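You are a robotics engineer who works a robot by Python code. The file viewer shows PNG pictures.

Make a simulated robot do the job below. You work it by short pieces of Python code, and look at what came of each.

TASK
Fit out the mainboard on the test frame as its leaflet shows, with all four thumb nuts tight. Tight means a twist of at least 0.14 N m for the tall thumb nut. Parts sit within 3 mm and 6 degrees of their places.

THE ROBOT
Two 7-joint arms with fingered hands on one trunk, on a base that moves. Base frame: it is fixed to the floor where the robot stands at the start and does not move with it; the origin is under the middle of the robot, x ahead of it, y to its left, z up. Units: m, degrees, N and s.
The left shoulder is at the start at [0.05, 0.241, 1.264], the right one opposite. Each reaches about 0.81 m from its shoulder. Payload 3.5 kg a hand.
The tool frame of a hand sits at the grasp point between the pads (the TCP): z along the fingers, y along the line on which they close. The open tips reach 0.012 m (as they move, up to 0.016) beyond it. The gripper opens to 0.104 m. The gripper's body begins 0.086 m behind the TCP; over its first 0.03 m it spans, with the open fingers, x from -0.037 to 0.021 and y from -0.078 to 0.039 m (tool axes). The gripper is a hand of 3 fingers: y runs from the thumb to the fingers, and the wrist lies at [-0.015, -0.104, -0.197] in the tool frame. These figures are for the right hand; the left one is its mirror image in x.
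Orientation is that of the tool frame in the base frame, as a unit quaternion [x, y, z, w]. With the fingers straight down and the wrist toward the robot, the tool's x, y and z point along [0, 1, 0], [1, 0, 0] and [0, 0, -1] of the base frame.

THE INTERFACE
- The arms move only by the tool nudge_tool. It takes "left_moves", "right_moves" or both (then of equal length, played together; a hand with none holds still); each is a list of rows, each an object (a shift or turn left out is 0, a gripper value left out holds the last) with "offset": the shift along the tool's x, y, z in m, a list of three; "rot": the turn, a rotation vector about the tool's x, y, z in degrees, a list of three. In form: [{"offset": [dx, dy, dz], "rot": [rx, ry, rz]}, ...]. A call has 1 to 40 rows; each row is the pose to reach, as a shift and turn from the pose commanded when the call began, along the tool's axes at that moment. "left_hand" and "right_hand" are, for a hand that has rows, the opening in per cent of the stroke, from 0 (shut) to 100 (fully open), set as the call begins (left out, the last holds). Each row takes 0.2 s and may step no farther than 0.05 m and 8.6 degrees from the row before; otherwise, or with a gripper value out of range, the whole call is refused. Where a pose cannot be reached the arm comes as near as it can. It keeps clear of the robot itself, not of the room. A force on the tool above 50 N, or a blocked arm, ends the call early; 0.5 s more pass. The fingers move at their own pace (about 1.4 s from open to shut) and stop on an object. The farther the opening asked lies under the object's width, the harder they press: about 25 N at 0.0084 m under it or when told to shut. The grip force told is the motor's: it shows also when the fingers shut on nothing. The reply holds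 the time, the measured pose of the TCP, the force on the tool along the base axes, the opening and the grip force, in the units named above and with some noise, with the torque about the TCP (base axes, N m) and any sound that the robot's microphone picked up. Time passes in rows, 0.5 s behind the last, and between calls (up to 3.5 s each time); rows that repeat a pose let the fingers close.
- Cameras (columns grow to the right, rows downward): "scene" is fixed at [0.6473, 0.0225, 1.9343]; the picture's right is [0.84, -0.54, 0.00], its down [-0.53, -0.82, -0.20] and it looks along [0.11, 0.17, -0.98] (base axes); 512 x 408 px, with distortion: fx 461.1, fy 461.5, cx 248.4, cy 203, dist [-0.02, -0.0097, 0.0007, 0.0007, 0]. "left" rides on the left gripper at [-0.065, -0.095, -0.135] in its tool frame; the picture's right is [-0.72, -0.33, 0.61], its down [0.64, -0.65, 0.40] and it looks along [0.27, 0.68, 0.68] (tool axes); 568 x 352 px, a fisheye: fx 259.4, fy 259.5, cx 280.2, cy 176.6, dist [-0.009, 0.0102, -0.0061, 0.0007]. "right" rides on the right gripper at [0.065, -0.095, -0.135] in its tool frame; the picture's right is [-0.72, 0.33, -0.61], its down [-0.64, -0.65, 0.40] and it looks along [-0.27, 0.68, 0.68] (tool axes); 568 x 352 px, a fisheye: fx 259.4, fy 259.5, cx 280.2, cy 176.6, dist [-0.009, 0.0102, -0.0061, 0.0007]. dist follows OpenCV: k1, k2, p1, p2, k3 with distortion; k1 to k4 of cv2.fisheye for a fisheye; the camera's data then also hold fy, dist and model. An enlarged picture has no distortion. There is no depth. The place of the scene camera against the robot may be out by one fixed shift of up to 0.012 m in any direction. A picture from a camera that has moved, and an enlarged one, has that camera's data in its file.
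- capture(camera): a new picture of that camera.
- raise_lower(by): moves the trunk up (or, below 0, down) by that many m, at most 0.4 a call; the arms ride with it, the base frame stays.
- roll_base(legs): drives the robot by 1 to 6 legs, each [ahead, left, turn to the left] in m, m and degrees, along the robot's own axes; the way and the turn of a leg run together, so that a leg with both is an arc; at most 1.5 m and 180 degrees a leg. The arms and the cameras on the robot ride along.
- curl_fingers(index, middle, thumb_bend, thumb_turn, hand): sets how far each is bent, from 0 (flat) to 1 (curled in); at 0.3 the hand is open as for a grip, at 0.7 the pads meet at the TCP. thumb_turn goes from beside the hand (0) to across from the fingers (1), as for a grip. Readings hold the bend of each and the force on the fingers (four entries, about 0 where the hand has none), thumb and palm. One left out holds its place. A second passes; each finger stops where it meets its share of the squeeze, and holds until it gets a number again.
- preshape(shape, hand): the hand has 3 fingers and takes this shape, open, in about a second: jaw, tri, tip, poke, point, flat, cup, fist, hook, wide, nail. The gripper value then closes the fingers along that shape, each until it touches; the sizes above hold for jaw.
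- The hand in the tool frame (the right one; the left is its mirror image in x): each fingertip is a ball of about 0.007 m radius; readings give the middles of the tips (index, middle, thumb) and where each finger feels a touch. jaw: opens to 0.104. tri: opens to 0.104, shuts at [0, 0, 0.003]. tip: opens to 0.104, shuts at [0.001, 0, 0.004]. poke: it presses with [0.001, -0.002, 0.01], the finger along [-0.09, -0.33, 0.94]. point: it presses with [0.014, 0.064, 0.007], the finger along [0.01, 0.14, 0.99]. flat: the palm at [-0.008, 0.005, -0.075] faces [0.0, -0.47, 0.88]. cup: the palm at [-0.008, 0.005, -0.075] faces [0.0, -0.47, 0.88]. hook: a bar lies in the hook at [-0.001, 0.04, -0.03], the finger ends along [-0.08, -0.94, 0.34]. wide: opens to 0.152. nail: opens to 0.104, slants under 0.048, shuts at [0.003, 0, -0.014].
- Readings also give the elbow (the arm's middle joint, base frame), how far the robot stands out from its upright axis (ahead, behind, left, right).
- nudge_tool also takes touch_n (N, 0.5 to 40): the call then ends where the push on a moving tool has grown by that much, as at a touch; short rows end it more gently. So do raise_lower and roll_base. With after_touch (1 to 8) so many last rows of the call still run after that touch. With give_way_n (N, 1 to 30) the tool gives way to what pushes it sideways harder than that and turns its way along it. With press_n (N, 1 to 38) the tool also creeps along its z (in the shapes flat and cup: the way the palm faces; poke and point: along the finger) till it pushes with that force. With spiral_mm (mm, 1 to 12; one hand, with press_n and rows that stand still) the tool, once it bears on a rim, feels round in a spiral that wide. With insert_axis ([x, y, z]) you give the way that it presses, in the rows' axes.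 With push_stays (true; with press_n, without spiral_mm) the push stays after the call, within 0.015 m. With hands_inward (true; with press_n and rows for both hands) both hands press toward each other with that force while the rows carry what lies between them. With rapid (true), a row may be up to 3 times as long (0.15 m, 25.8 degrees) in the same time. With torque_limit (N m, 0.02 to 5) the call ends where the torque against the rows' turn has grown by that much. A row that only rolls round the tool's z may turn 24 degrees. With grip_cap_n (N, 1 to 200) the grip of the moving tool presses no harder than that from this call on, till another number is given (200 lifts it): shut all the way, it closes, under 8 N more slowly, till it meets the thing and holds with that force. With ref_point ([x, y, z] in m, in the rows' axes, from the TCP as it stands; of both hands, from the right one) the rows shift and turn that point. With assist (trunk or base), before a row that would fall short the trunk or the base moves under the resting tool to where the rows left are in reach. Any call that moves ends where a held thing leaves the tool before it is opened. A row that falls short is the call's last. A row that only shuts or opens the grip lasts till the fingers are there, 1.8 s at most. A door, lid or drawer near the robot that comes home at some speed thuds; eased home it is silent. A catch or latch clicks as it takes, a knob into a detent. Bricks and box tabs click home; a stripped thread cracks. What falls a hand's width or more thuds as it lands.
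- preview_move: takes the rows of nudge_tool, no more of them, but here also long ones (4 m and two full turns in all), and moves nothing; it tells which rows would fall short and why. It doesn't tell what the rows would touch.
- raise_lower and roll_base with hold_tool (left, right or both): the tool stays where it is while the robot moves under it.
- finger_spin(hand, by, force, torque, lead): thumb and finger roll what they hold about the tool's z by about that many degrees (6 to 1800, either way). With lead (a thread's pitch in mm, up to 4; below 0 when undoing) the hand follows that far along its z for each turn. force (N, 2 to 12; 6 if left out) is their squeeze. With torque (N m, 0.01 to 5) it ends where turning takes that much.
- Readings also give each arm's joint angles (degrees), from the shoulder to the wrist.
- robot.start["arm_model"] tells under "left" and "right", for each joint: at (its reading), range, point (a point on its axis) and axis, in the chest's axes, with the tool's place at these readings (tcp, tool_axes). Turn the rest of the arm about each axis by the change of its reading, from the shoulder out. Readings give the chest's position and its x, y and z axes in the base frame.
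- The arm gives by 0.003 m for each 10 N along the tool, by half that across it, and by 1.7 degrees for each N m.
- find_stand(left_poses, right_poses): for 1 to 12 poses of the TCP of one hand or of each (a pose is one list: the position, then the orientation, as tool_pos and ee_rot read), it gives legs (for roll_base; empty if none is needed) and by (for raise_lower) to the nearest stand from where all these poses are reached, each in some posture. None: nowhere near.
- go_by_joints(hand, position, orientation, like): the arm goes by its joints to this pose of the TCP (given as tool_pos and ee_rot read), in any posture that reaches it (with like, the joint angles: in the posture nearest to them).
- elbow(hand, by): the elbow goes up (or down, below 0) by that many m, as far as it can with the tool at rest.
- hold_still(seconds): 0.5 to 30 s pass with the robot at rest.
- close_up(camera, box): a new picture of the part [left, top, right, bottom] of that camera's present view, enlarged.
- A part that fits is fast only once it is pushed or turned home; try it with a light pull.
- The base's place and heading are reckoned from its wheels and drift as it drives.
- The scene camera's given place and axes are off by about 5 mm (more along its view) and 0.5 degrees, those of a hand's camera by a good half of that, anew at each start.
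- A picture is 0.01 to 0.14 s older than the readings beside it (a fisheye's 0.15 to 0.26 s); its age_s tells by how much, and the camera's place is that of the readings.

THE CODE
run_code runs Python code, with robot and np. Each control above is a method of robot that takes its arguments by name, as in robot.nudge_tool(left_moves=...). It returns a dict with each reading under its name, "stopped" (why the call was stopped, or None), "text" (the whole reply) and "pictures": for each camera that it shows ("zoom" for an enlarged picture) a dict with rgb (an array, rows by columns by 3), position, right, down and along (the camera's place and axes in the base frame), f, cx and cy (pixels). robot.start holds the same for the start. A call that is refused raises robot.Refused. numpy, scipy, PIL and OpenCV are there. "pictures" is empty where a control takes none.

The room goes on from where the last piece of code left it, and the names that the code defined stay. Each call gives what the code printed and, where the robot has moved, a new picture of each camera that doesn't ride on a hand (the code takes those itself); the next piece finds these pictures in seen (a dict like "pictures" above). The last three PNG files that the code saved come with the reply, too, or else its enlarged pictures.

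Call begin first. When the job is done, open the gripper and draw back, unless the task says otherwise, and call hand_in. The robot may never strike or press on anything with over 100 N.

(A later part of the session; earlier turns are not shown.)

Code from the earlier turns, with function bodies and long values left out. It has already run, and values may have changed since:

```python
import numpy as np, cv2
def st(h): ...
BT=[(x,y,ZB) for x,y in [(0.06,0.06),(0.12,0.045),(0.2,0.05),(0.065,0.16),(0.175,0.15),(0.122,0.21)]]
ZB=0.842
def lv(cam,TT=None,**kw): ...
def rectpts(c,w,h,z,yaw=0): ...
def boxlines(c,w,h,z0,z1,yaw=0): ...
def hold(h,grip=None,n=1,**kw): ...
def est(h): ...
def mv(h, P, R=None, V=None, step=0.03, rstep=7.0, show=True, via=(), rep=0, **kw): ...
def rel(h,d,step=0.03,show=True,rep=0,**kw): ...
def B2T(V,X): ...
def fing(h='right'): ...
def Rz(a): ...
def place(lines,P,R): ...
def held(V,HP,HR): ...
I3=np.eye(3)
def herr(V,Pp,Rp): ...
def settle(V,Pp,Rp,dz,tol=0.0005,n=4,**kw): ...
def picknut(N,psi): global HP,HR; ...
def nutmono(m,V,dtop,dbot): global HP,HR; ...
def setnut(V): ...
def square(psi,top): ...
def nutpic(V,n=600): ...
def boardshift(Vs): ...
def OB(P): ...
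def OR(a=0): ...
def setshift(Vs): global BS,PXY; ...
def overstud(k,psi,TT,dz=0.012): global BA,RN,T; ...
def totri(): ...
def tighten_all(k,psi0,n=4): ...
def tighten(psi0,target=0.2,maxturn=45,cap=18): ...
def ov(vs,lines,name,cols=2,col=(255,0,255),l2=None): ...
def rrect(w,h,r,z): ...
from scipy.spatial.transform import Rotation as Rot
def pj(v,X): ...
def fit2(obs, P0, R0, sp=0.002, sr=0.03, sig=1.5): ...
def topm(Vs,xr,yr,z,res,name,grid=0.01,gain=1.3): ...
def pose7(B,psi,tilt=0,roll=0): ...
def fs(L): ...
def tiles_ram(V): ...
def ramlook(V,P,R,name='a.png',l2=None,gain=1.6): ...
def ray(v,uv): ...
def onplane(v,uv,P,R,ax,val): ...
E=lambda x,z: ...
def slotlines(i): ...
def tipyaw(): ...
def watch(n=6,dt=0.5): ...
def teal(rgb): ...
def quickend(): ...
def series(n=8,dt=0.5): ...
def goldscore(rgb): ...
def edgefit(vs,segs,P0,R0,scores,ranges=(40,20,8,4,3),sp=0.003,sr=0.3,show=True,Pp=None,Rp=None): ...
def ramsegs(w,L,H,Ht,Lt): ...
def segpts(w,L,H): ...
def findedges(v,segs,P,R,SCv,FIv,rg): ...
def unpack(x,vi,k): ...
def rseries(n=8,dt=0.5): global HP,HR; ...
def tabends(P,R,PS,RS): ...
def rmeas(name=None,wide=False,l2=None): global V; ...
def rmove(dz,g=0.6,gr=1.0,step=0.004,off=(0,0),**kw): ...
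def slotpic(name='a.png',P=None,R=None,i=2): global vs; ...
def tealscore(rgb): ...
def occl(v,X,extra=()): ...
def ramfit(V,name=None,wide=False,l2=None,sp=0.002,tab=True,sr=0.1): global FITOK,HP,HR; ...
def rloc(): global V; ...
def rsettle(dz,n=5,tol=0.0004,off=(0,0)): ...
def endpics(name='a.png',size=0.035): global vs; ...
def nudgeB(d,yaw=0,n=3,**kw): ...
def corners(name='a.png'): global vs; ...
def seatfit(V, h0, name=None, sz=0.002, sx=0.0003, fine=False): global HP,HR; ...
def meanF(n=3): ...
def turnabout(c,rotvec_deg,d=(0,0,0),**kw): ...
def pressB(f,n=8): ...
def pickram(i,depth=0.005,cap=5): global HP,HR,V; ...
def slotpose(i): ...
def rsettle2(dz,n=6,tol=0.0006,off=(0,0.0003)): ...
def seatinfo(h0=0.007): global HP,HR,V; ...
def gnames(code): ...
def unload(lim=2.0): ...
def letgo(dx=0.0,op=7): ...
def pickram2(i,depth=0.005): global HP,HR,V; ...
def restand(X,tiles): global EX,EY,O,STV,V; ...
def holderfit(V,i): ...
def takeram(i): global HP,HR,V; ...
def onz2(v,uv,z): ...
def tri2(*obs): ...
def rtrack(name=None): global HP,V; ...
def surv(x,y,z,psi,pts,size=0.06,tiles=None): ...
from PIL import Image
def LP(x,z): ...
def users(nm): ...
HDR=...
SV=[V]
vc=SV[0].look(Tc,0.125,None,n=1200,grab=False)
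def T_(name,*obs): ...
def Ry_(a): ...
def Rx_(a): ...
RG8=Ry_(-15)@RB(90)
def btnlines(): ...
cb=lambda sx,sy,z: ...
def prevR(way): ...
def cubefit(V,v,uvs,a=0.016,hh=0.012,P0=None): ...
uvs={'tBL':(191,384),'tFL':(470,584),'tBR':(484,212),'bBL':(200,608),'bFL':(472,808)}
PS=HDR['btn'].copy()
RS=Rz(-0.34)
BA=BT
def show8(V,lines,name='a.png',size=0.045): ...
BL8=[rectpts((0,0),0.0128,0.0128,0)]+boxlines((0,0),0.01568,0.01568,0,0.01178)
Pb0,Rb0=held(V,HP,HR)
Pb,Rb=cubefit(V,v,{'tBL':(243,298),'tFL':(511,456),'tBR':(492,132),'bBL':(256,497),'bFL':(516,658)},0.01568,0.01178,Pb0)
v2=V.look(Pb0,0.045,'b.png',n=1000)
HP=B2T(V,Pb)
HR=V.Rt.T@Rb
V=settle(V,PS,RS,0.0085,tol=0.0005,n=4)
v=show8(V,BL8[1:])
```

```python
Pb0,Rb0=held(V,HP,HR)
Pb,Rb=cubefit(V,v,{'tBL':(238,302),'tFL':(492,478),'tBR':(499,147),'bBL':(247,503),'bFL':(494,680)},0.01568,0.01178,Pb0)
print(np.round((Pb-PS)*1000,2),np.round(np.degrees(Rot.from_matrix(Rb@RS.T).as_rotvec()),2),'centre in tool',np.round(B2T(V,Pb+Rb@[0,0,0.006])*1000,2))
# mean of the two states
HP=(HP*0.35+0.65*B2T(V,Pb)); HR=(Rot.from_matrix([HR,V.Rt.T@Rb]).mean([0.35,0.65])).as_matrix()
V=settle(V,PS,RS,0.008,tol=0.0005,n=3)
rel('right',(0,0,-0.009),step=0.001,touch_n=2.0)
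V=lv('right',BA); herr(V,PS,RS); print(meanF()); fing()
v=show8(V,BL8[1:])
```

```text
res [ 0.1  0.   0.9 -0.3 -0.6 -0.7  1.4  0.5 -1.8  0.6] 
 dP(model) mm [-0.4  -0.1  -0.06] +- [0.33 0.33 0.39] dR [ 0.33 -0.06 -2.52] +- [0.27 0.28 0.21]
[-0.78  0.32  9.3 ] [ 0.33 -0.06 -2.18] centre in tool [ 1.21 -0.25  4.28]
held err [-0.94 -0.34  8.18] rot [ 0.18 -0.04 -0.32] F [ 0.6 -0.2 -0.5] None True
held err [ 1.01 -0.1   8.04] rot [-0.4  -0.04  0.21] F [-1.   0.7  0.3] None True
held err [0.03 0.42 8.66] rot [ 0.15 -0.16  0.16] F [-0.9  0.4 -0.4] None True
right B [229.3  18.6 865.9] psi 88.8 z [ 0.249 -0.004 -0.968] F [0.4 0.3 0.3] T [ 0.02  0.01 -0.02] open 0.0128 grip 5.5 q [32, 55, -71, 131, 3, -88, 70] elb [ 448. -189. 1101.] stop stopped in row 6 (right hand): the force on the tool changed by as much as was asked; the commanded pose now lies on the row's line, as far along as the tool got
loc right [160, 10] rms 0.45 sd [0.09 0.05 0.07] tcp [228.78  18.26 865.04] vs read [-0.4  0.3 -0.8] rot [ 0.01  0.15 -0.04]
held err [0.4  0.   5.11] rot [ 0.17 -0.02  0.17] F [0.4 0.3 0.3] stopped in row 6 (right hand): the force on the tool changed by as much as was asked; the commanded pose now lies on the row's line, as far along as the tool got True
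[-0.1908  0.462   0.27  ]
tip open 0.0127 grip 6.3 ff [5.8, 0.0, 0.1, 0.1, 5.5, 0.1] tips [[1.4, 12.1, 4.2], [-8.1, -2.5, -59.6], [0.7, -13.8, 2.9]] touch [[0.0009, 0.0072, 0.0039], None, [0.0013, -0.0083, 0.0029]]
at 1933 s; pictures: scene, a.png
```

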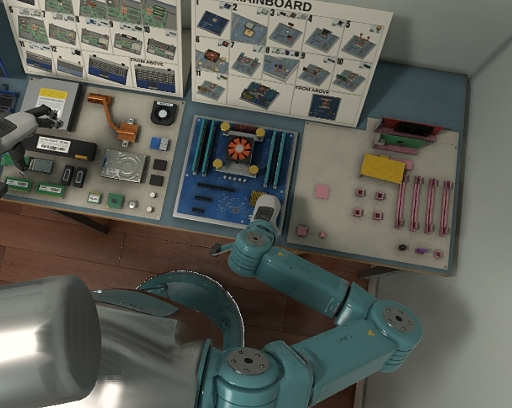

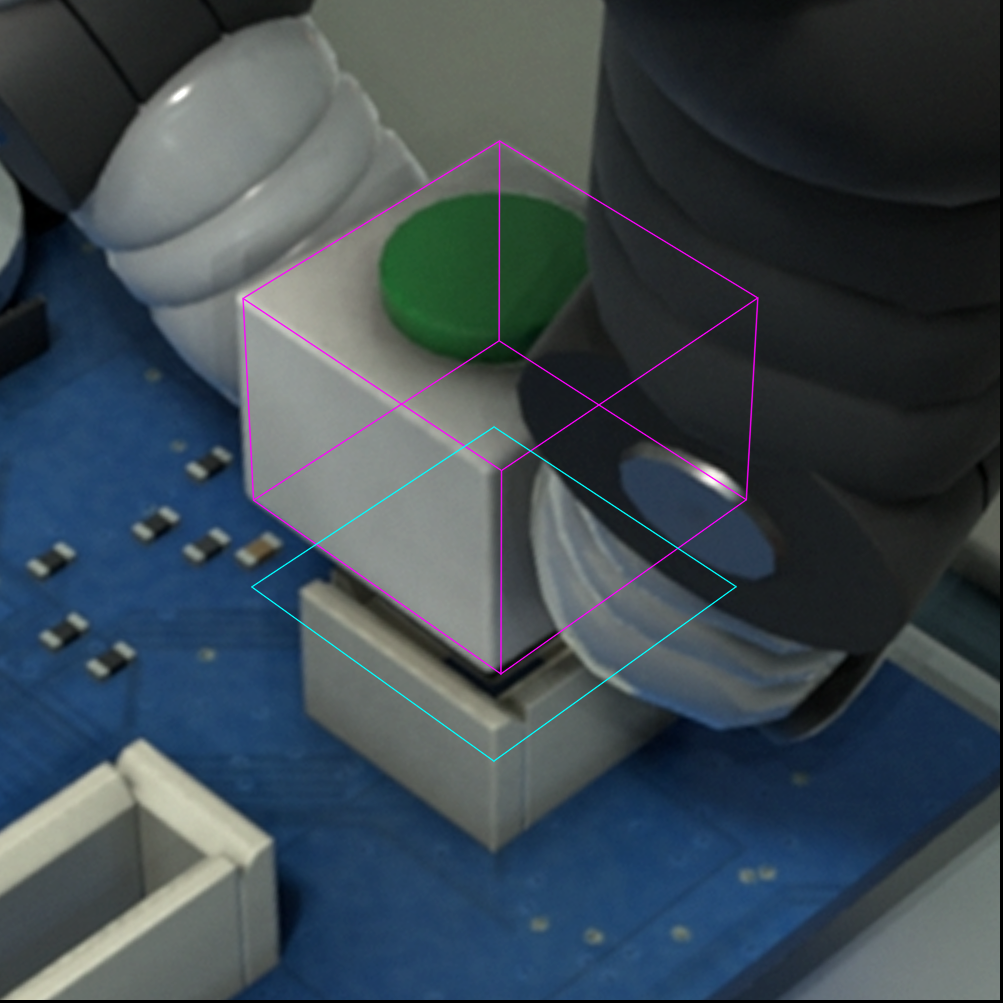

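```python
pressB(3,6)
V=lv('right',BA); herr(V,PS,RS); print(meanF()); fing()
v=show8(V,BL8[1:])
```

```text
loc right [123, 12] rms 0.41 sd [0.11 0.05 0.08] tcp [227.72  18.3  864.38] vs read [ 0.4  0.  -1.5] rot [ 0.05  0.21 -0.1 ]
held err [-0.66  0.06  4.45] rot [ 0.25 -0.05  0.15] F [ 0.  -0.9  3.1] None True
[0.3522 0.2667 3.04  ]
tip open 0.0128 grip 6.0 ff [5.9, 0.0, 0.0, 0.0, 5.7, 0.1] tips [[1.4, 12.1, 4.2], [-8.1, -2.5, -59.6], [0.7, -13.8, 2.9]] touch [[0.0006, 0.0084, 0.0043], None, [0.0008, -0.0087, 0.0035]]
at 1936 s; pictures: scene, a.png
```

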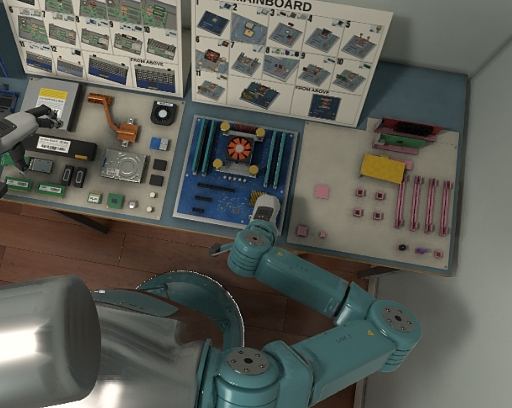

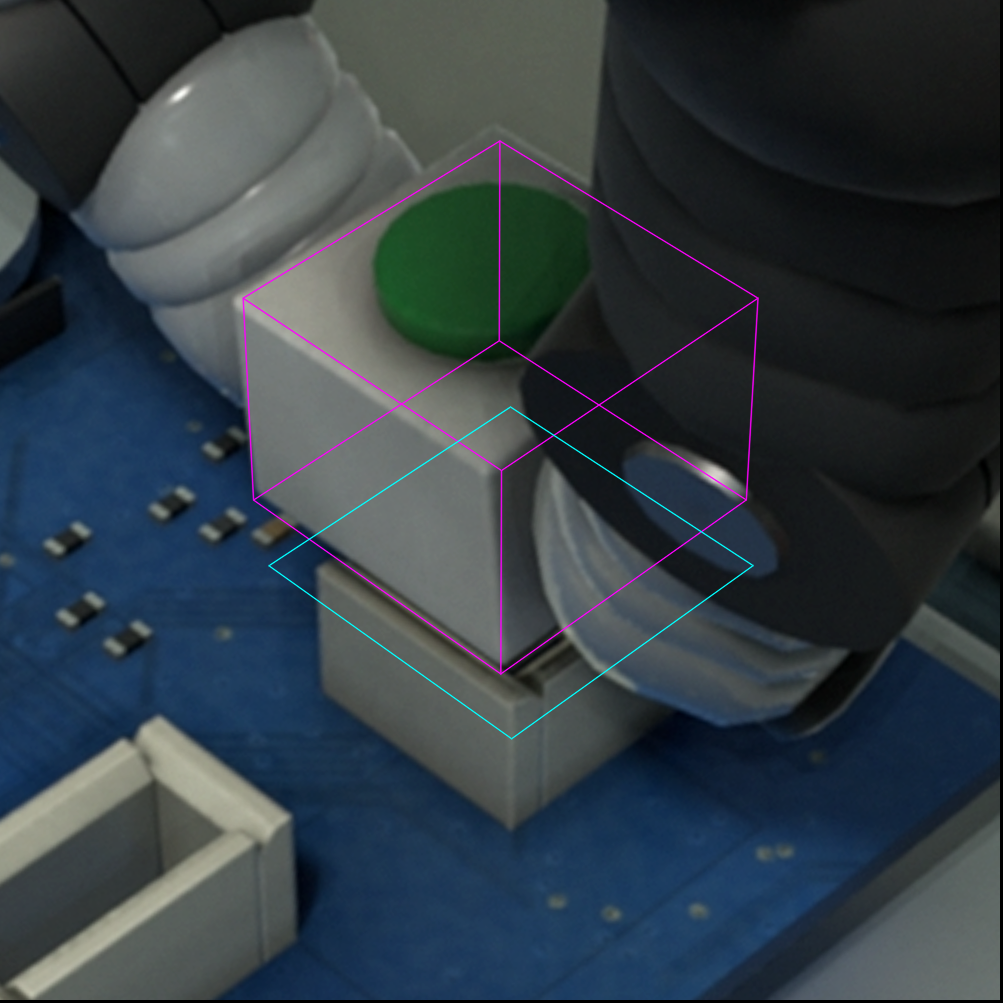

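```python
Pb0,Rb0=held(V,HP,HR)
Pb,Rb=cubefit(V,v,{'tBL':(236,298),'tFL':(494,469),'tBR':(497,125),'bBL':(252,497),'bFL':(502,667)},0.01568,0.01178,Pb0)
print(np.round((Pb-PS)*1000,2),np.round(np.degrees(Rot.from_matrix(Rb@RS.T).as_rotvec()),2),'centre in tool',np.round(B2T(V,Pb+Rb@[0,0,0.006])*1000,2),'tab',np.round((Pb+Rb@[0,0,-0.005]-PS)*1000,2))
V.look(PS+[0,0,0.003],0.022,'a.png',n=1000,gain=2.0)
```

```text
res [-1.1 -2.2  0.3 -0.1 -2.1  1.8  2.3 -2.   0.6  2.5] 
 dP(model) mm [-0.59 -0.77  1.46] +- [0.31 0.34 0.38] dR [-0.05 -2.32 -0.42] +- [0.27 0.28 0.21]
[-1.25 -0.72  5.91] [-0.06 -2.32 -0.08] centre in tool [ 1.48 -0.96  2.69] tab [-1.05 -0.72  0.91]
at 1936 s; pictures: a.png
```

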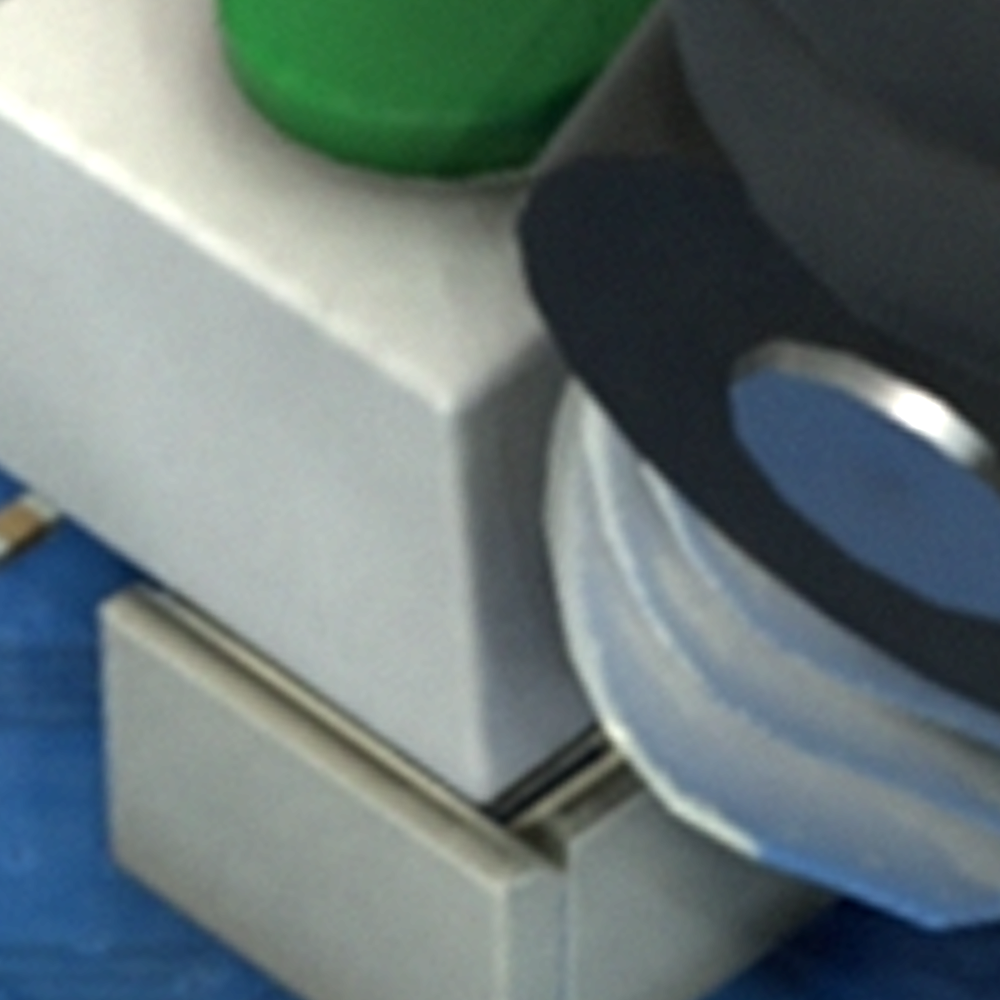

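```python
nudgeB([0.0005,0,0])
hold('right',0,4,grip_cap_n=12)
r=pressB(7,8)
print(r.get('text') if isinstance(r,dict) else r)
V=lv('right',BA); herr(V,PS,RS); print(meanF()); fing()
v=show8(V,BL8[1:])
```

```text
time: 1939.4
left_tool_pos: [0.452, 0.5032, 1.041]
left_ee_rot: [0.515, 0.857, 0.002, 0.0]
left_ft_force: [-0.4, -0.9, -0.6]
left_mean force: [0.08, 0.11, 0.2]
left_torque: [0.01, -0.02, 0.03]
left_opening: 0.1036
left_grasp_force: 0.1
left_shape: jaw
left_bend: [0.3, 0.3, 0.3, 0.97]
left_finger forces: [0.1, 0.0, 0.0, 0.1, 0.1, 0.1]
left_fingertips: [[-0.0053, 0.0573, 0.0042], [0.0102, 0.0594, 0.0037], [0.0002, -0.059, 0.0022]]
left_joint angles: [72.6, 73.1, -73.3, 137.8, 55.2, -65.4, 48.9]
left_elbow: [0.0765, 0.5132, 1.2347]
right_tool_pos: [0.7876, 0.1461, 0.8616]
right_ee_rot: [0.368, 0.921, -0.045, 0.118]
right_ft_force: [0.1, -0.5, 7.2]
right_mean force: [0.32, 0.56, 5.55]
right_torque: [0.03, -0.03, -0.04]
right_opening: 0.0127
right_grasp_force: 12.0
right_shape: tip
right_bend: [0.65, 1.0, 0.65, 1.0]
right_finger forces: [11.7, 0.0, 0.0, 0.0, 11.9, 0.1]
right_fingertips: [[0.0014, 0.0121, 0.0042], [-0.0082, -0.0023, -0.0577], [0.0003, -0.013, 0.0022]]
right_touch: [[-0.0001, 0.0076, 0.0043], -, [0.001, -0.0088, 0.0018]]
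right_joint angles: [32.0, 54.6, -70.8, 130.4, 2.8, -87.8, 70.7]
right_elbow: [0.8098, -0.1556, 1.0963]
right joints allow a turn about the tool's z of: [80.0, -260.0]
trunk travel left (down, up): [-0.364, 0.39]
robot x, y, heading: [0.3588, 0.0501, 48.2]
stands out: [0.478, 0.24, 0.586, 0.538]
chest position: [0.3791, 0.0702, 1.2696]
chest axes: [[0.6633, 0.7439, -0.0815], [-0.7464, 0.6655, -0.0002], [0.0541, 0.061, 0.9967]]
loc right [144, 12] rms 0.39 sd [0.09 0.05 0.07] tcp [228.27  18.11 862.1 ] vs read [ 0.2 -0.  -0.1] rot [0.04 0.23 0.03]
held err [-0.12 -0.12  2.18] rot [0.32 0.02 0.2 ] F [ 0.4 -0.3  7.2] None True
[ 0.2094 -0.2151  6.58  ]
tip open 0.0132 grip 11.7 ff [11.6, 0.0, 0.1, 0.0, 11.9, 0.0] tips [[1.4, 12.1, 4.2], [-8.2, -2.3, -58.9], [0.3, -13.0, 2.2]] touch [[-0.0002, 0.0076, 0.0038], None, [0.0007, -0.0082, 0.0021]]
at 1940 s; pictures: scene, a.png
```

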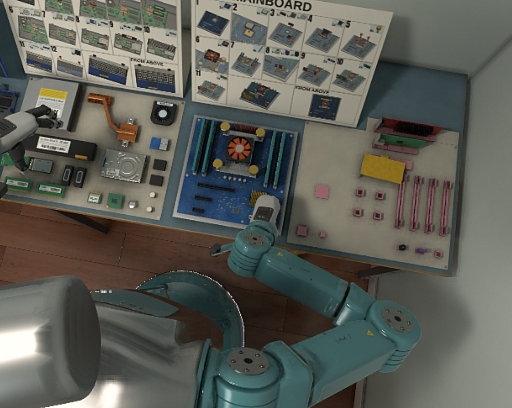

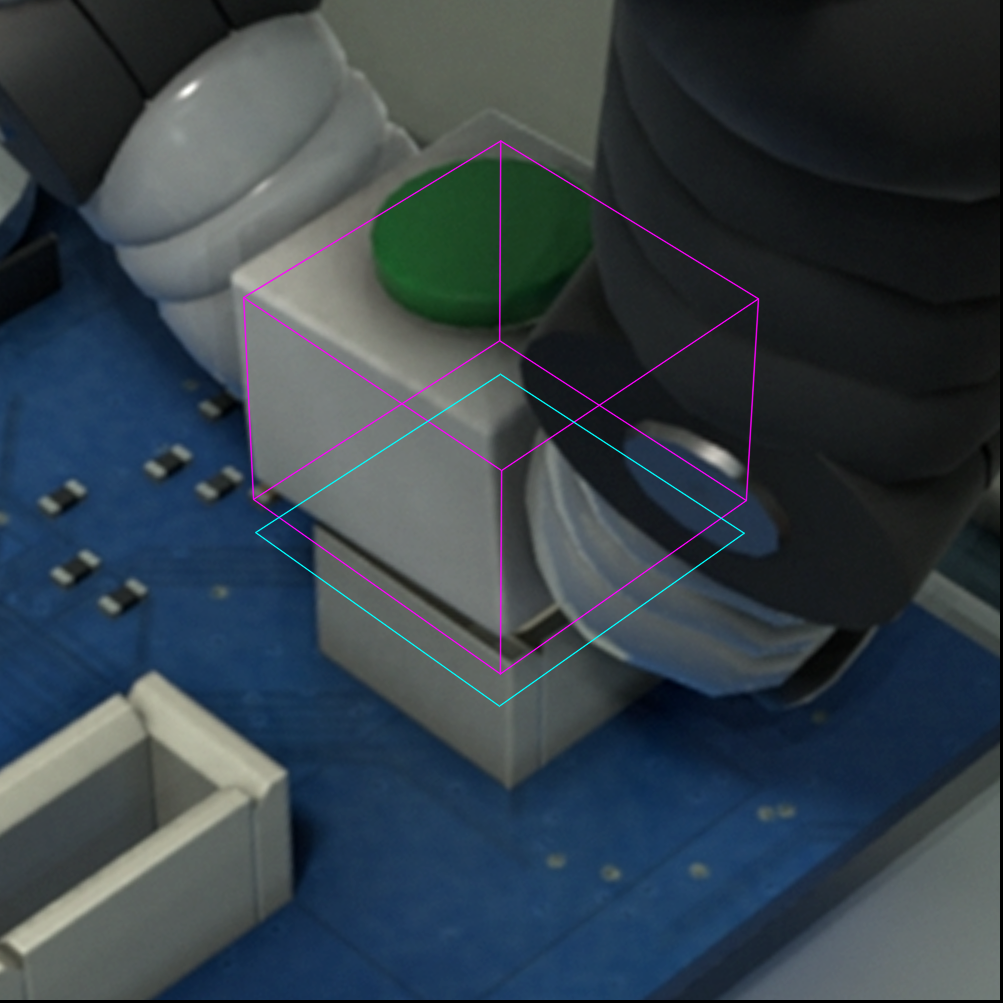

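```python
Pb0,Rb0=held(V,HP,HR)
Pb,Rb=cubefit(V,v,{'tBL':(232,277),'tFL':(490,431),'tBR':(490,108),'bBL':(250,478),'bFL':(504,636)},0.01568,0.01178,Pb0)
print(np.round((Pb-PS)*1000,2),np.round(np.degrees(Rot.from_matrix(Rb@RS.T).as_rotvec()),2),'centre in tool',np.round(B2T(V,Pb+Rb@[0,0,0.006])*1000,2),'tab',np.round((Pb+Rb@[0,0,-0.005]-PS)*1000,2))
vh=V.look(PS+[-0.008,0,0.003],0.05,None,n=1100,gain=1.8)
ov([vh],[rectpts(HDR['btn'][:2],0.0128,0.0128,HDR['btn'][2],-0.34),rectpts(HDR['btn'][:2],0.0128,0.0128,ZB,-0.34),rectpts(HDR['pur'][:2],0.0168,0.0088,HDR['btn'][2],-0.34)],'a.png',cols=1,l2=place(BL8[1:],Pb,Rb))
```

```text
res [-0.5 -3.9  0.7  0.4 -3.3  1.1  4.2 -0.4 -1.   2.7] 
 dP(model) mm [0.54 0.48 1.25] +- [0.32 0.35 0.39] dR [-2.04 -1.46  0.35] +- [0.26 0.28 0.21]
[0.42 0.36 3.43] [-2.05 -1.46  0.69] centre in tool [0.39 0.54 3.18] tab [ 0.55  0.18 -1.56]
at 1940 s; pictures: a.png
```

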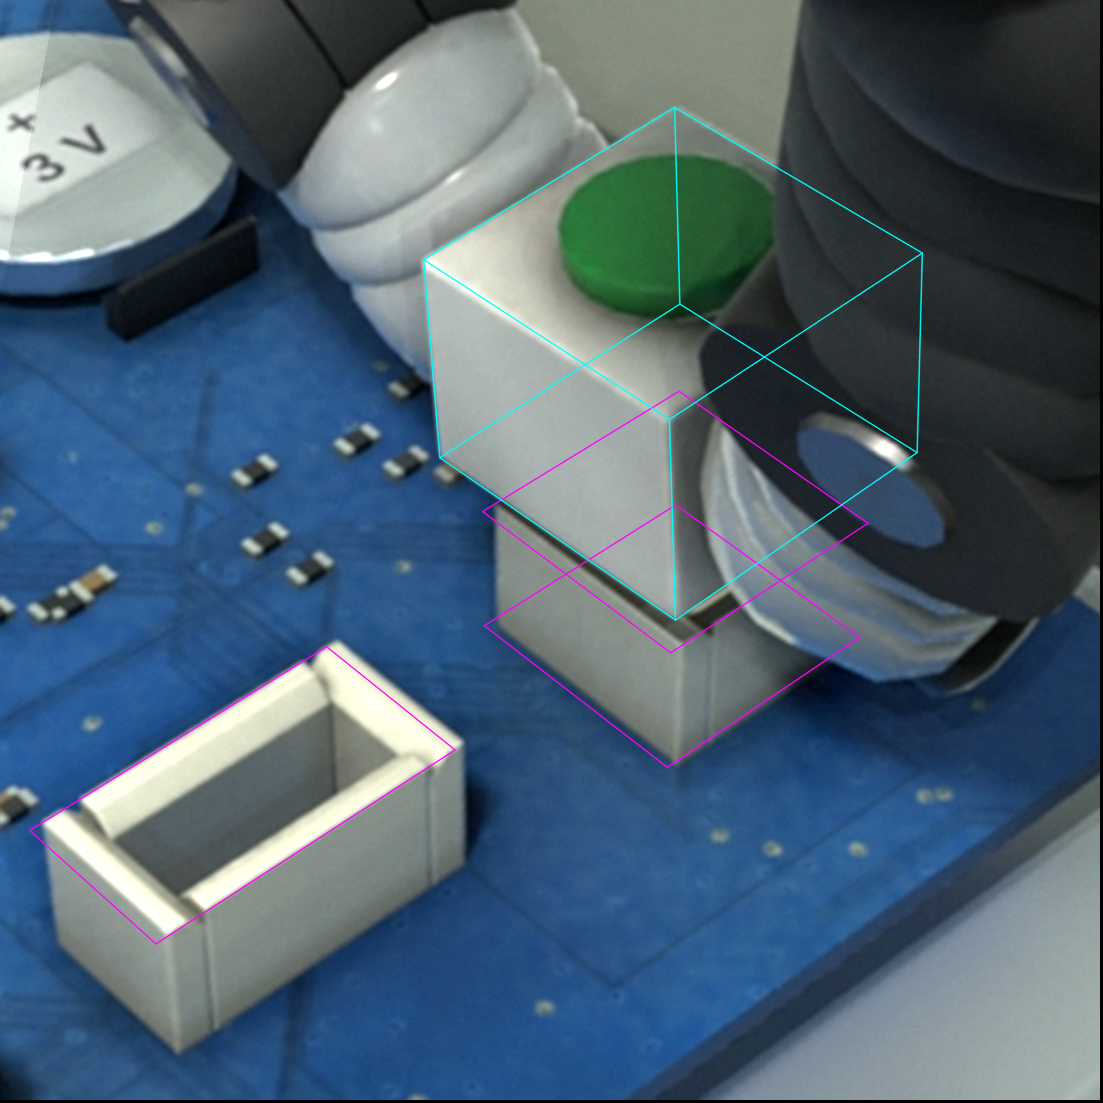

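```python
def snd(r):
    t=r.get('text','') if isinstance(r,dict) else ''
    return [l for l in t.split('\n') if 'sound' in l or 'heard' in l or 'click' in l or 'snap' in l or 'stop' in l]
r=hold('right',0,3,grip_cap_n=18); print(snd(r))
r=pressB(12,8); print(snd(r))
V=lv('right',BA); herr(V,PS,RS); print(meanF()); fing()
v=show8(V,BL8[1:])
```

```text
[]
  >> heard: snap
['heard: snap']
loc right [130, 0] rms 0.53 sd [0.11 0.07 0.1 ] tcp [228.4   18.33 857.64] vs read [ 1.  -0.  -0.6] rot [-0.02  0.12 -0.03]
held err [ 0.03  0.1  -2.29] rot [ 0.35 -0.07  0.16] F [ 2.1 -1.3 11. ] None True
[ 1.3235 -1.9731 11.06  ]
tip open 0.0114 grip 18.0 ff [16.1, 0.1, 0.0, 0.1, 18.5, 0.0] tips [[0.7, 11.5, 4.0], [-8.2, -2.3, -58.9], [0.2, -13.3, 1.8]] touch [[0.0004, 0.008, 0.0039], None, [0.0012, -0.0078, 0.0017]]
at 1944 s; pictures: scene, a.png
```

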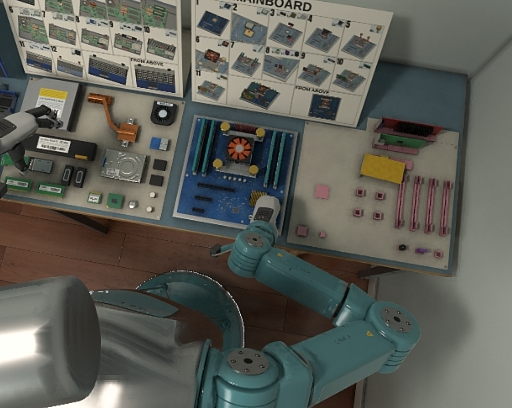

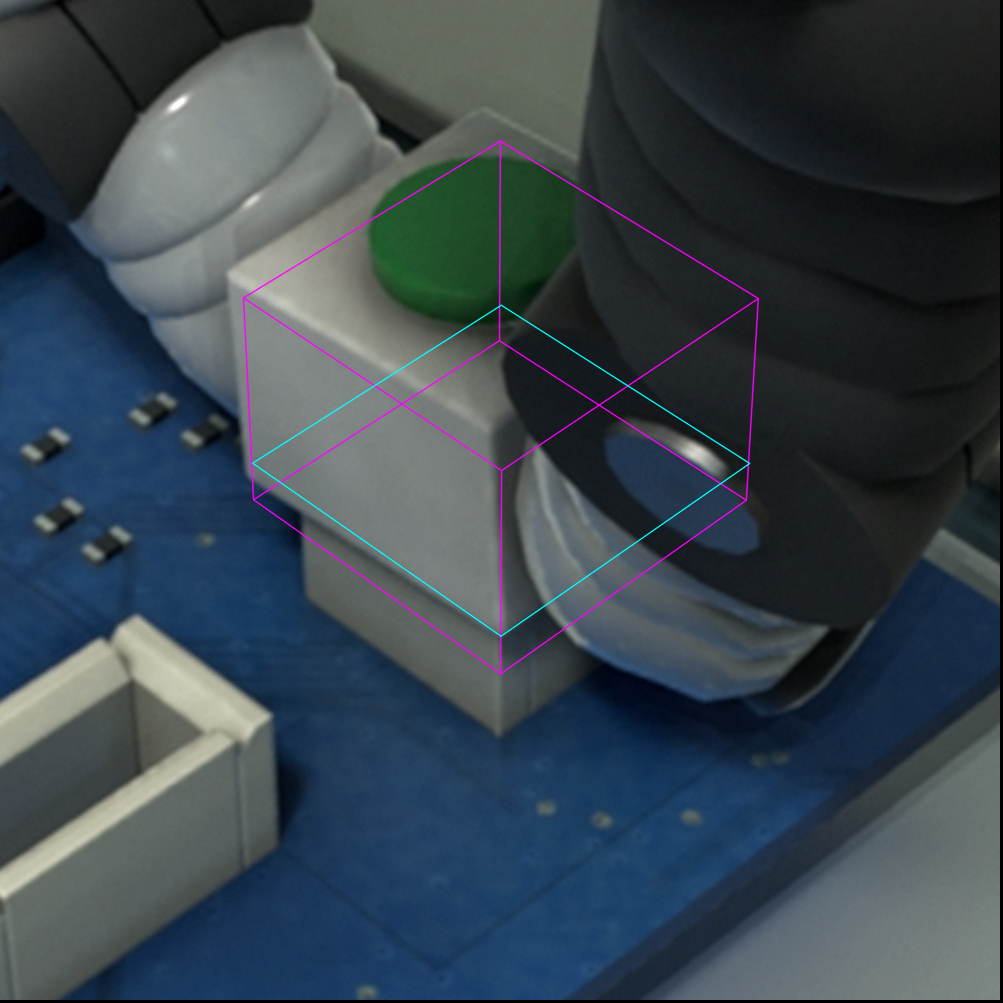

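```python
unload(); hold('right',0,2,grip_cap_n=4); hold('right',26,4); fing()
rel('right',(0,0,0.03),step=0.006,rep=2)
V=lv('right',BT)
vh=V.look(PS+[0,0,0.005],0.05,None,n=800,gain=1.5)
ov([vh],place(BL8[1:],PS,RS),'b.png',cols=1)
mv('right',np.array([0.25,0.018,0.92]),RG8,step=0.02)
mv('right',np.array([0.56,0.01,0.915]),RG8,step=0.03)
hold('right',17,1)
tp=np.array([onz2(vc,uv,0.8526) for uv in [(642,565),(621,427),(565,432)]]); print(np.round(tp*1000,2))
PUR=np.array([0.5842,0.0100,0.8306])
mv('right',PUR+[0,0,0.045],RG8,step=0.015,rep=3)
V=est('right'); SV.append(V)
PL8=boxlines((0,0),0.0177,0.0057,0,0.022)
v=V.look(PUR+[0,0,0.012],0.06,'c.png',n=1000)
ov([v],place(PL8,PUR,I3),'a.png',cols=1)
```

```text
F [ 1.3 -2.  10.8]
F [ 1.2 -0.3  6.2]
F [2.1 0.7 1.5]
tip open 0.029 grip 0.0 ff [0.0, 0.1, 0.1, 0.0, 0.0, 0.0] tips [[-0.8, 20.5, 4.2], [-9.7, -3.8, -48.2], [-0.5, -20.9, 3.0]] touch None
right B [227.8  17.8 888.5] psi 88.7 z [ 0.25  -0.006 -0.968] F [ 1.2 -0.8 -0.9] T [-0.   -0.01 -0.01] open 0.029 grip 0.1 q [33, 56, -68, 135, 6, -92, 69] elb [ 452. -187. 1104.] stop None
loc right [177, 25] rms 0.40 sd [0.1  0.05 0.08] tcp [228.51  17.27 888.72] vs read [ 0.1  0.4 -0.3] rot [ 0.1   0.14 -0.05]
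right B [250.8  17.2 920.2] psi 90.2 z [ 0.259  0.007 -0.966] F [-0.7 -0.8  0.5] T [0.   0.   0.03] open 0.029 grip 0.1 q [35, 62, -65, 140, 11, -90, 67] elb [ 473. -194. 1135.] stop None
right B [559.7  10.2 915.4] psi 90.2 z [ 0.257 -0.004 -0.966] F [-0.4 -0.1 -0.4] T [ 0.01 -0.02  0.02] open 0.029 grip 0.0 q [22, 103, -64, 106, 24, -18, 62] elb [ 520. -288. 1310.] stop None
[[575.66   6.98 852.6 ]
 [593.35   6.75 852.6 ]
 [593.4   12.46 852.6 ]]
right B [584.4  11.8 875.9] psi 90.1 z [ 0.261 -0.005 -0.965] F [ 0.6  0.  -0.1] T [-0.05  0.02 -0.03] open 0.0212 grip 0.0 q [23, 96, -67, 96, 20, -13, 64] elb [ 520. -277. 1279.] stop None
at 1957 s; pictures: scene, b.png, c.png, a.png
```

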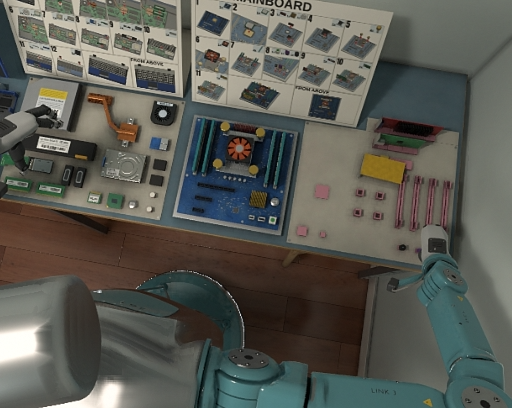

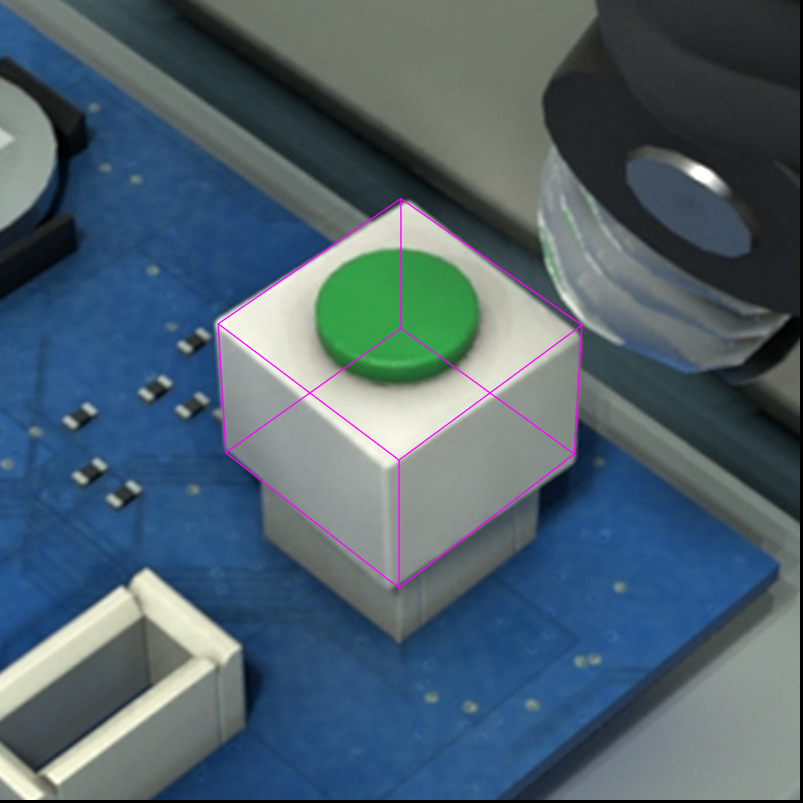

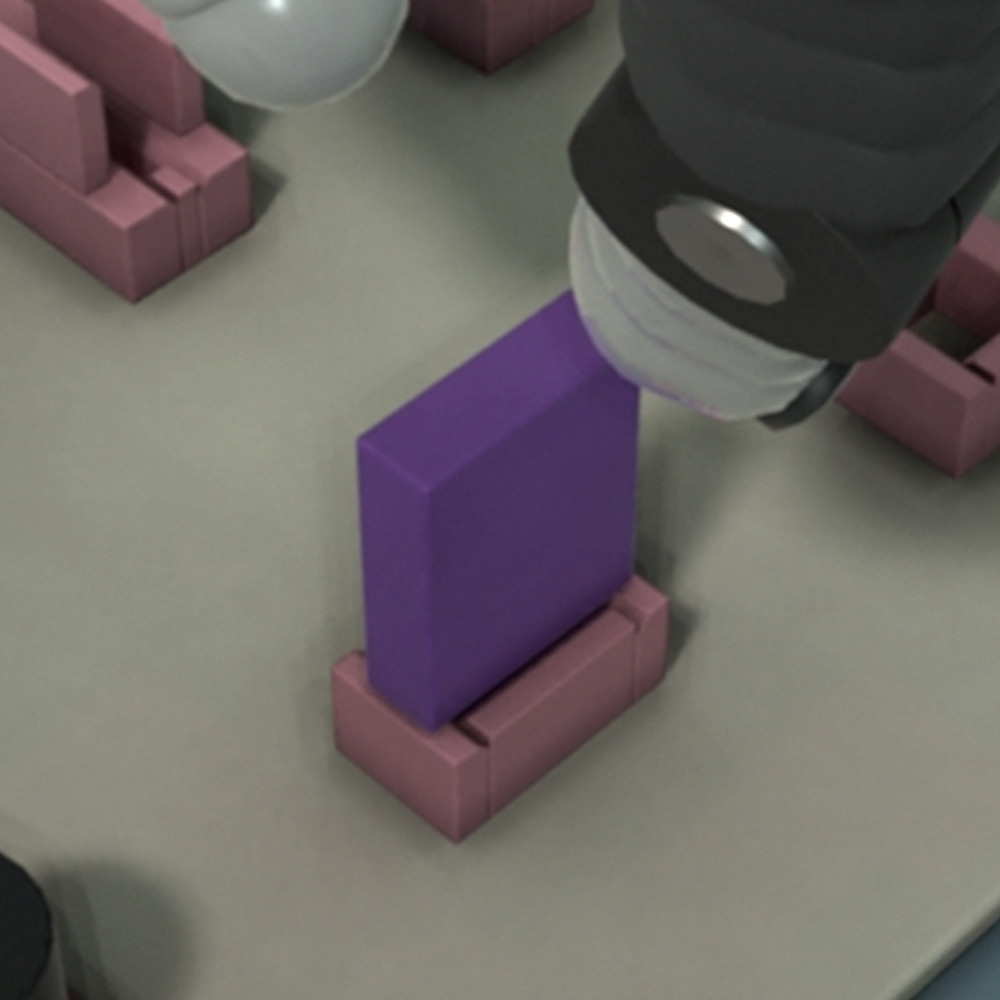

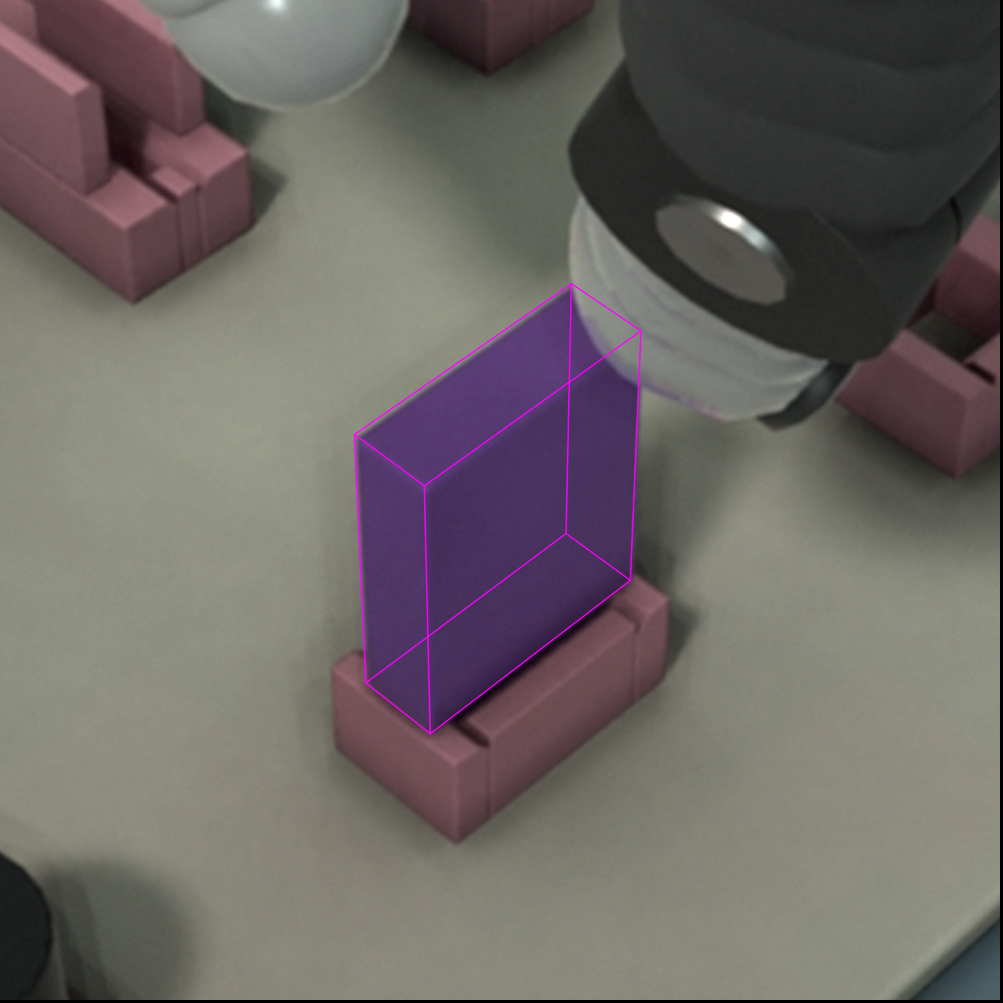

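```python
PUR=np.array([0.58435,0.00985,0.8306]); PA,PT,PH=0.0177,0.0057,0.0217
PL8=boxlines((0,0),PA,PT,0,PH)
ball=np.array([0.0007,-0.0005,0.0035])
Pg=PUR+[0,0,0.013]-RG8@ball
mv('right',Pg+[0,0,0.02],RG8,rep=3)
mv('right',Pg,RG8,step=0.004,rep=3,touch_n=1.5)
V=est('right'); e=Pg-V.P; print(np.round(e*1000,2))
if np.abs(e[:2]).max()>0.0005:
    nudgeB(list(e*0.7)); V=est('right'); print(np.round((Pg-V.P)*1000,2))
fing()
v=V.look(PUR+[0,0,0.011],0.05,None,n=900)
ov([v],place(PL8,PUR,I3),'a.png',cols=1)
```

```text
right B [583.9   9.8 865.6] psi 89.7 z [ 0.258  0.001 -0.966] F [ 0.9 -0.3 -0.4] T [ 0.01 -0.    0.  ] open 0.0212 grip 0.1 q [26, 95, -70, 95, 13, -13, 70] elb [ 522. -277. 1270.] stop None
right B [585.3  10.  848. ] psi 90.1 z [ 0.258  0.004 -0.966] F [-0.2  0.5  0.4] T [-0.01 -0.01 -0.07] open 0.0212 grip 0.1 q [26, 92, -72, 92, 8, -12, 74] elb [ 521. -273. 1257.] stop None
[-0.91  0.16 -1.31]
[ 0.01  0.41 -0.32]
tip open 0.0212 grip 0.0 ff [0.0, 0.0, 0.0, 0.1, 0.1, 0.0] tips [[0.3, 15.7, 4.0], [-9.3, -2.5, -47.3], [-0.1, -16.9, 2.7]] touch None
at 1961 s; pictures: scene, a.png
```

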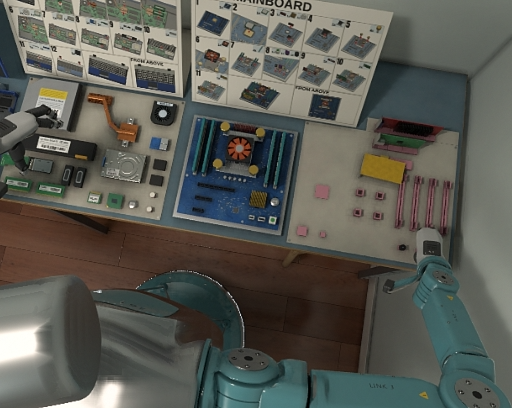

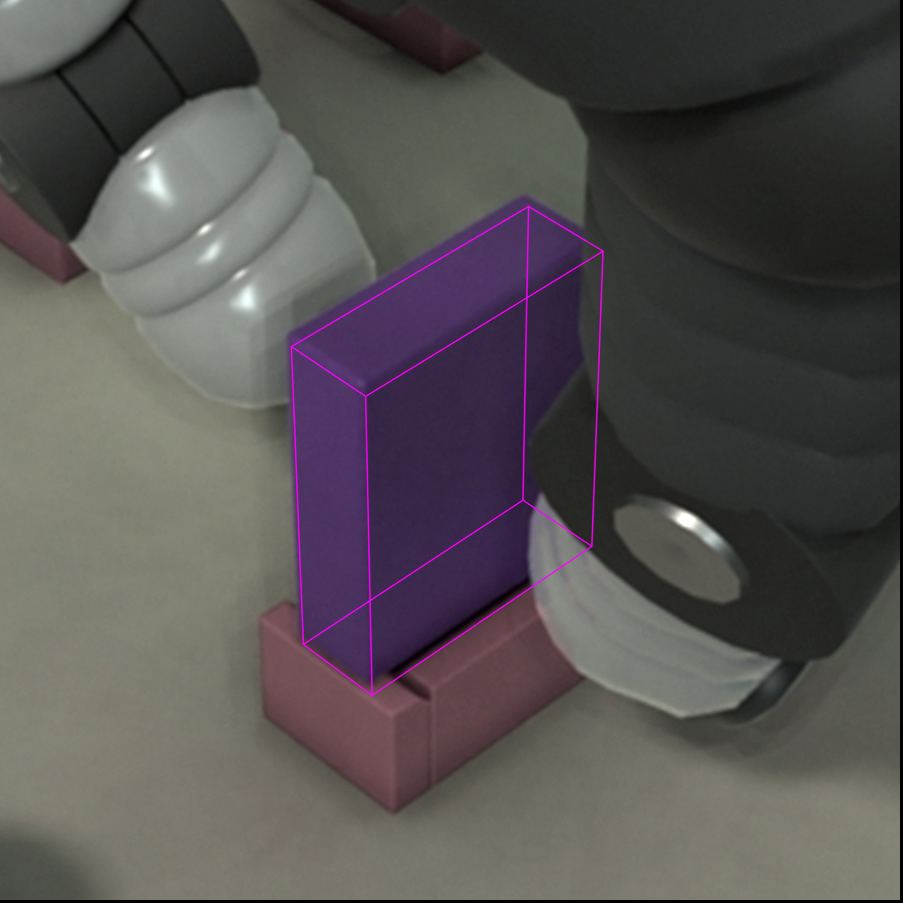

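```python
nudgeB([0.0002,0.0006,0])
hold('right',0,8,grip_cap_n=6); fing(); st('right')
V=est('right'); v1=V.look(PUR+[0,0,0.009],0.045,None,n=700)
Pg0=V.P.copy()
rel('right',(0,0,0.03),step=0.004,rep=2); fing()
V=est('right'); v2=V.look(PUR+[0,0,0.039],0.045,None,n=700)
Image.fromarray(np.hstack([v1['rgb'],v2['rgb']])).save('a.png')
print(np.round((PUR-Pg0)*1000,2))
```

```text
tip open 0.003 grip 5.9 ff [5.0, 0.1, 0.0, 0.1, 4.6, 0.0] tips [[1.1, 7.0, 3.8], [-8.9, -2.7, -58.1], [-0.2, -10.6, 2.3]] touch [[0.0011, 0.0027, 0.0039], None, [-0.0006, -0.0042, 0.0028]]
right B [584.8  10.1 848.6] psi 90.1 z [ 0.258  0.004 -0.966] F [0.4 0.4 0. ] T [ 0.05 -0.04 -0.01] open 0.003 grip 5.9 q [26, 92, -72, 92, 8, -12, 74] elb [ 521. -273. 1257.] stop None
right B [584.6  11.3 877.8] psi 90.1 z [ 0.258  0.004 -0.966] F [-0.1 -0.1  0.2] T [ 0.03 -0.02 -0.02] open 0.003 grip 5.6 q [24, 96, -68, 96, 17, -13, 66] elb [ 523. -280. 1279.] stop None
tip open 0.003 grip 5.6 ff [4.9, 0.0, 0.1, 0.0, 4.8, 0.0] tips [[1.1, 7.0, 3.8], [-8.9, -2.7, -58.1], [0.3, -10.5, 3.1]] touch [[0.0011, 0.0024, 0.0033], None, [-0.0001, -0.0043, 0.0027]]
[ -0.68   0.04 -17.75]
at 1967 s; pictures: scene, a.png
```

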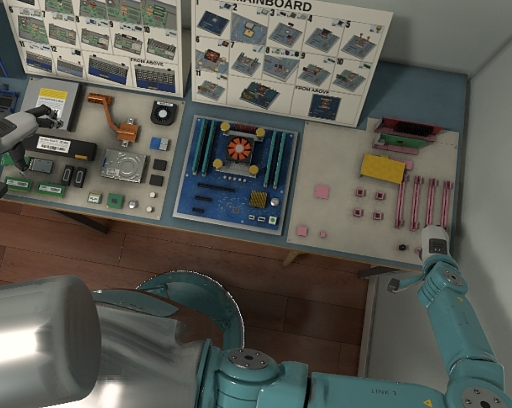

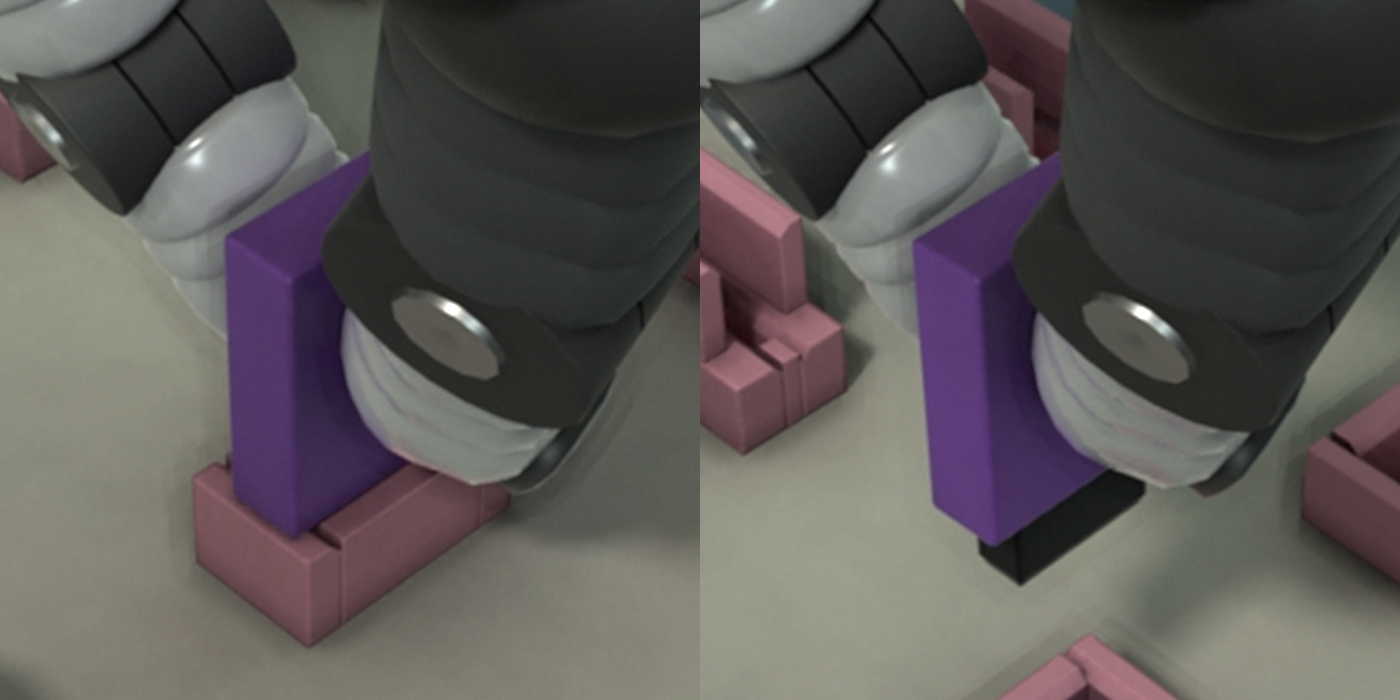

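```python
rel('right',(-0.02,0,0.04),step=0.015)
mv('right',np.array([0.4,0.018,0.92]),RG8,step=0.025)
mv('right',np.array([0.2025,0.018,0.92]),RG8,step=0.025,rep=1)
mv('right',np.array([0.2025,0.018,0.887]),RG8,step=0.01,rep=3)
V=lv('right',BT); fing()
v=V.look(V.P+[0,0,-0.018],0.05,'a.png',n=1100,gain=1.7)
```

```text
right B [563.9  12.  918.3] psi 90.0 z [ 0.258  0.002 -0.966] F [ 0.1 -0.7  0.2] T [ 0.02 -0.02  0.01] open 0.003 grip 5.8 q [26, 102, -66, 105, 26, -17, 60] elb [ 519. -291. 1311.] stop None
right B [402.7  17.3 921.7] psi 90.0 z [ 0.258  0.002 -0.966] F [-0.3  0.5  0.4] T [-0.02  0.01  0.02] open 0.003 grip 6.1 q [31, 92, -65, 131, 17, -53, 68] elb [ 524. -265. 1261.] stop None
right B [197.4  18.2 918.8] psi 90.2 z [ 0.259 -0.003 -0.966] F [ 0.6 -0.5 -0.5] T [-0.01 -0.01  0.02] open 0.003 grip 6.4 q [38, 50, -68, 138, 9, -101, 67] elb [ 427. -163. 1095.] stop None
right B [204.6  14.6 885.5] psi 90.0 z [ 0.258  0.004 -0.966] F [-1.  -0.7 -0.3] T [-0.02  0.04 -0.02] open 0.003 grip 5.5 q [34, 51, -70, 134, 4, -95, 68] elb [ 435. -175. 1088.] stop None
loc right [145, 30] rms 0.34 sd [0.11 0.05 0.08] tcp [204.87  15.07 885.71] vs read [-0.  -0.  -0.7] rot [ 0.1   0.07 -0.19]
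tip open 0.003 grip 5.5 ff [4.9, 0.0, 0.0, 0.0, 4.7, 0.0] tips [[1.1, 7.0, 3.8], [-8.9, -2.7, -58.1], [0.5, -10.2, 2.6]] touch [[0.0012, 0.0018, 0.004], None, [0.0011, -0.004, 0.0031]]
at 1974 s; pictures: scene, a.png
```

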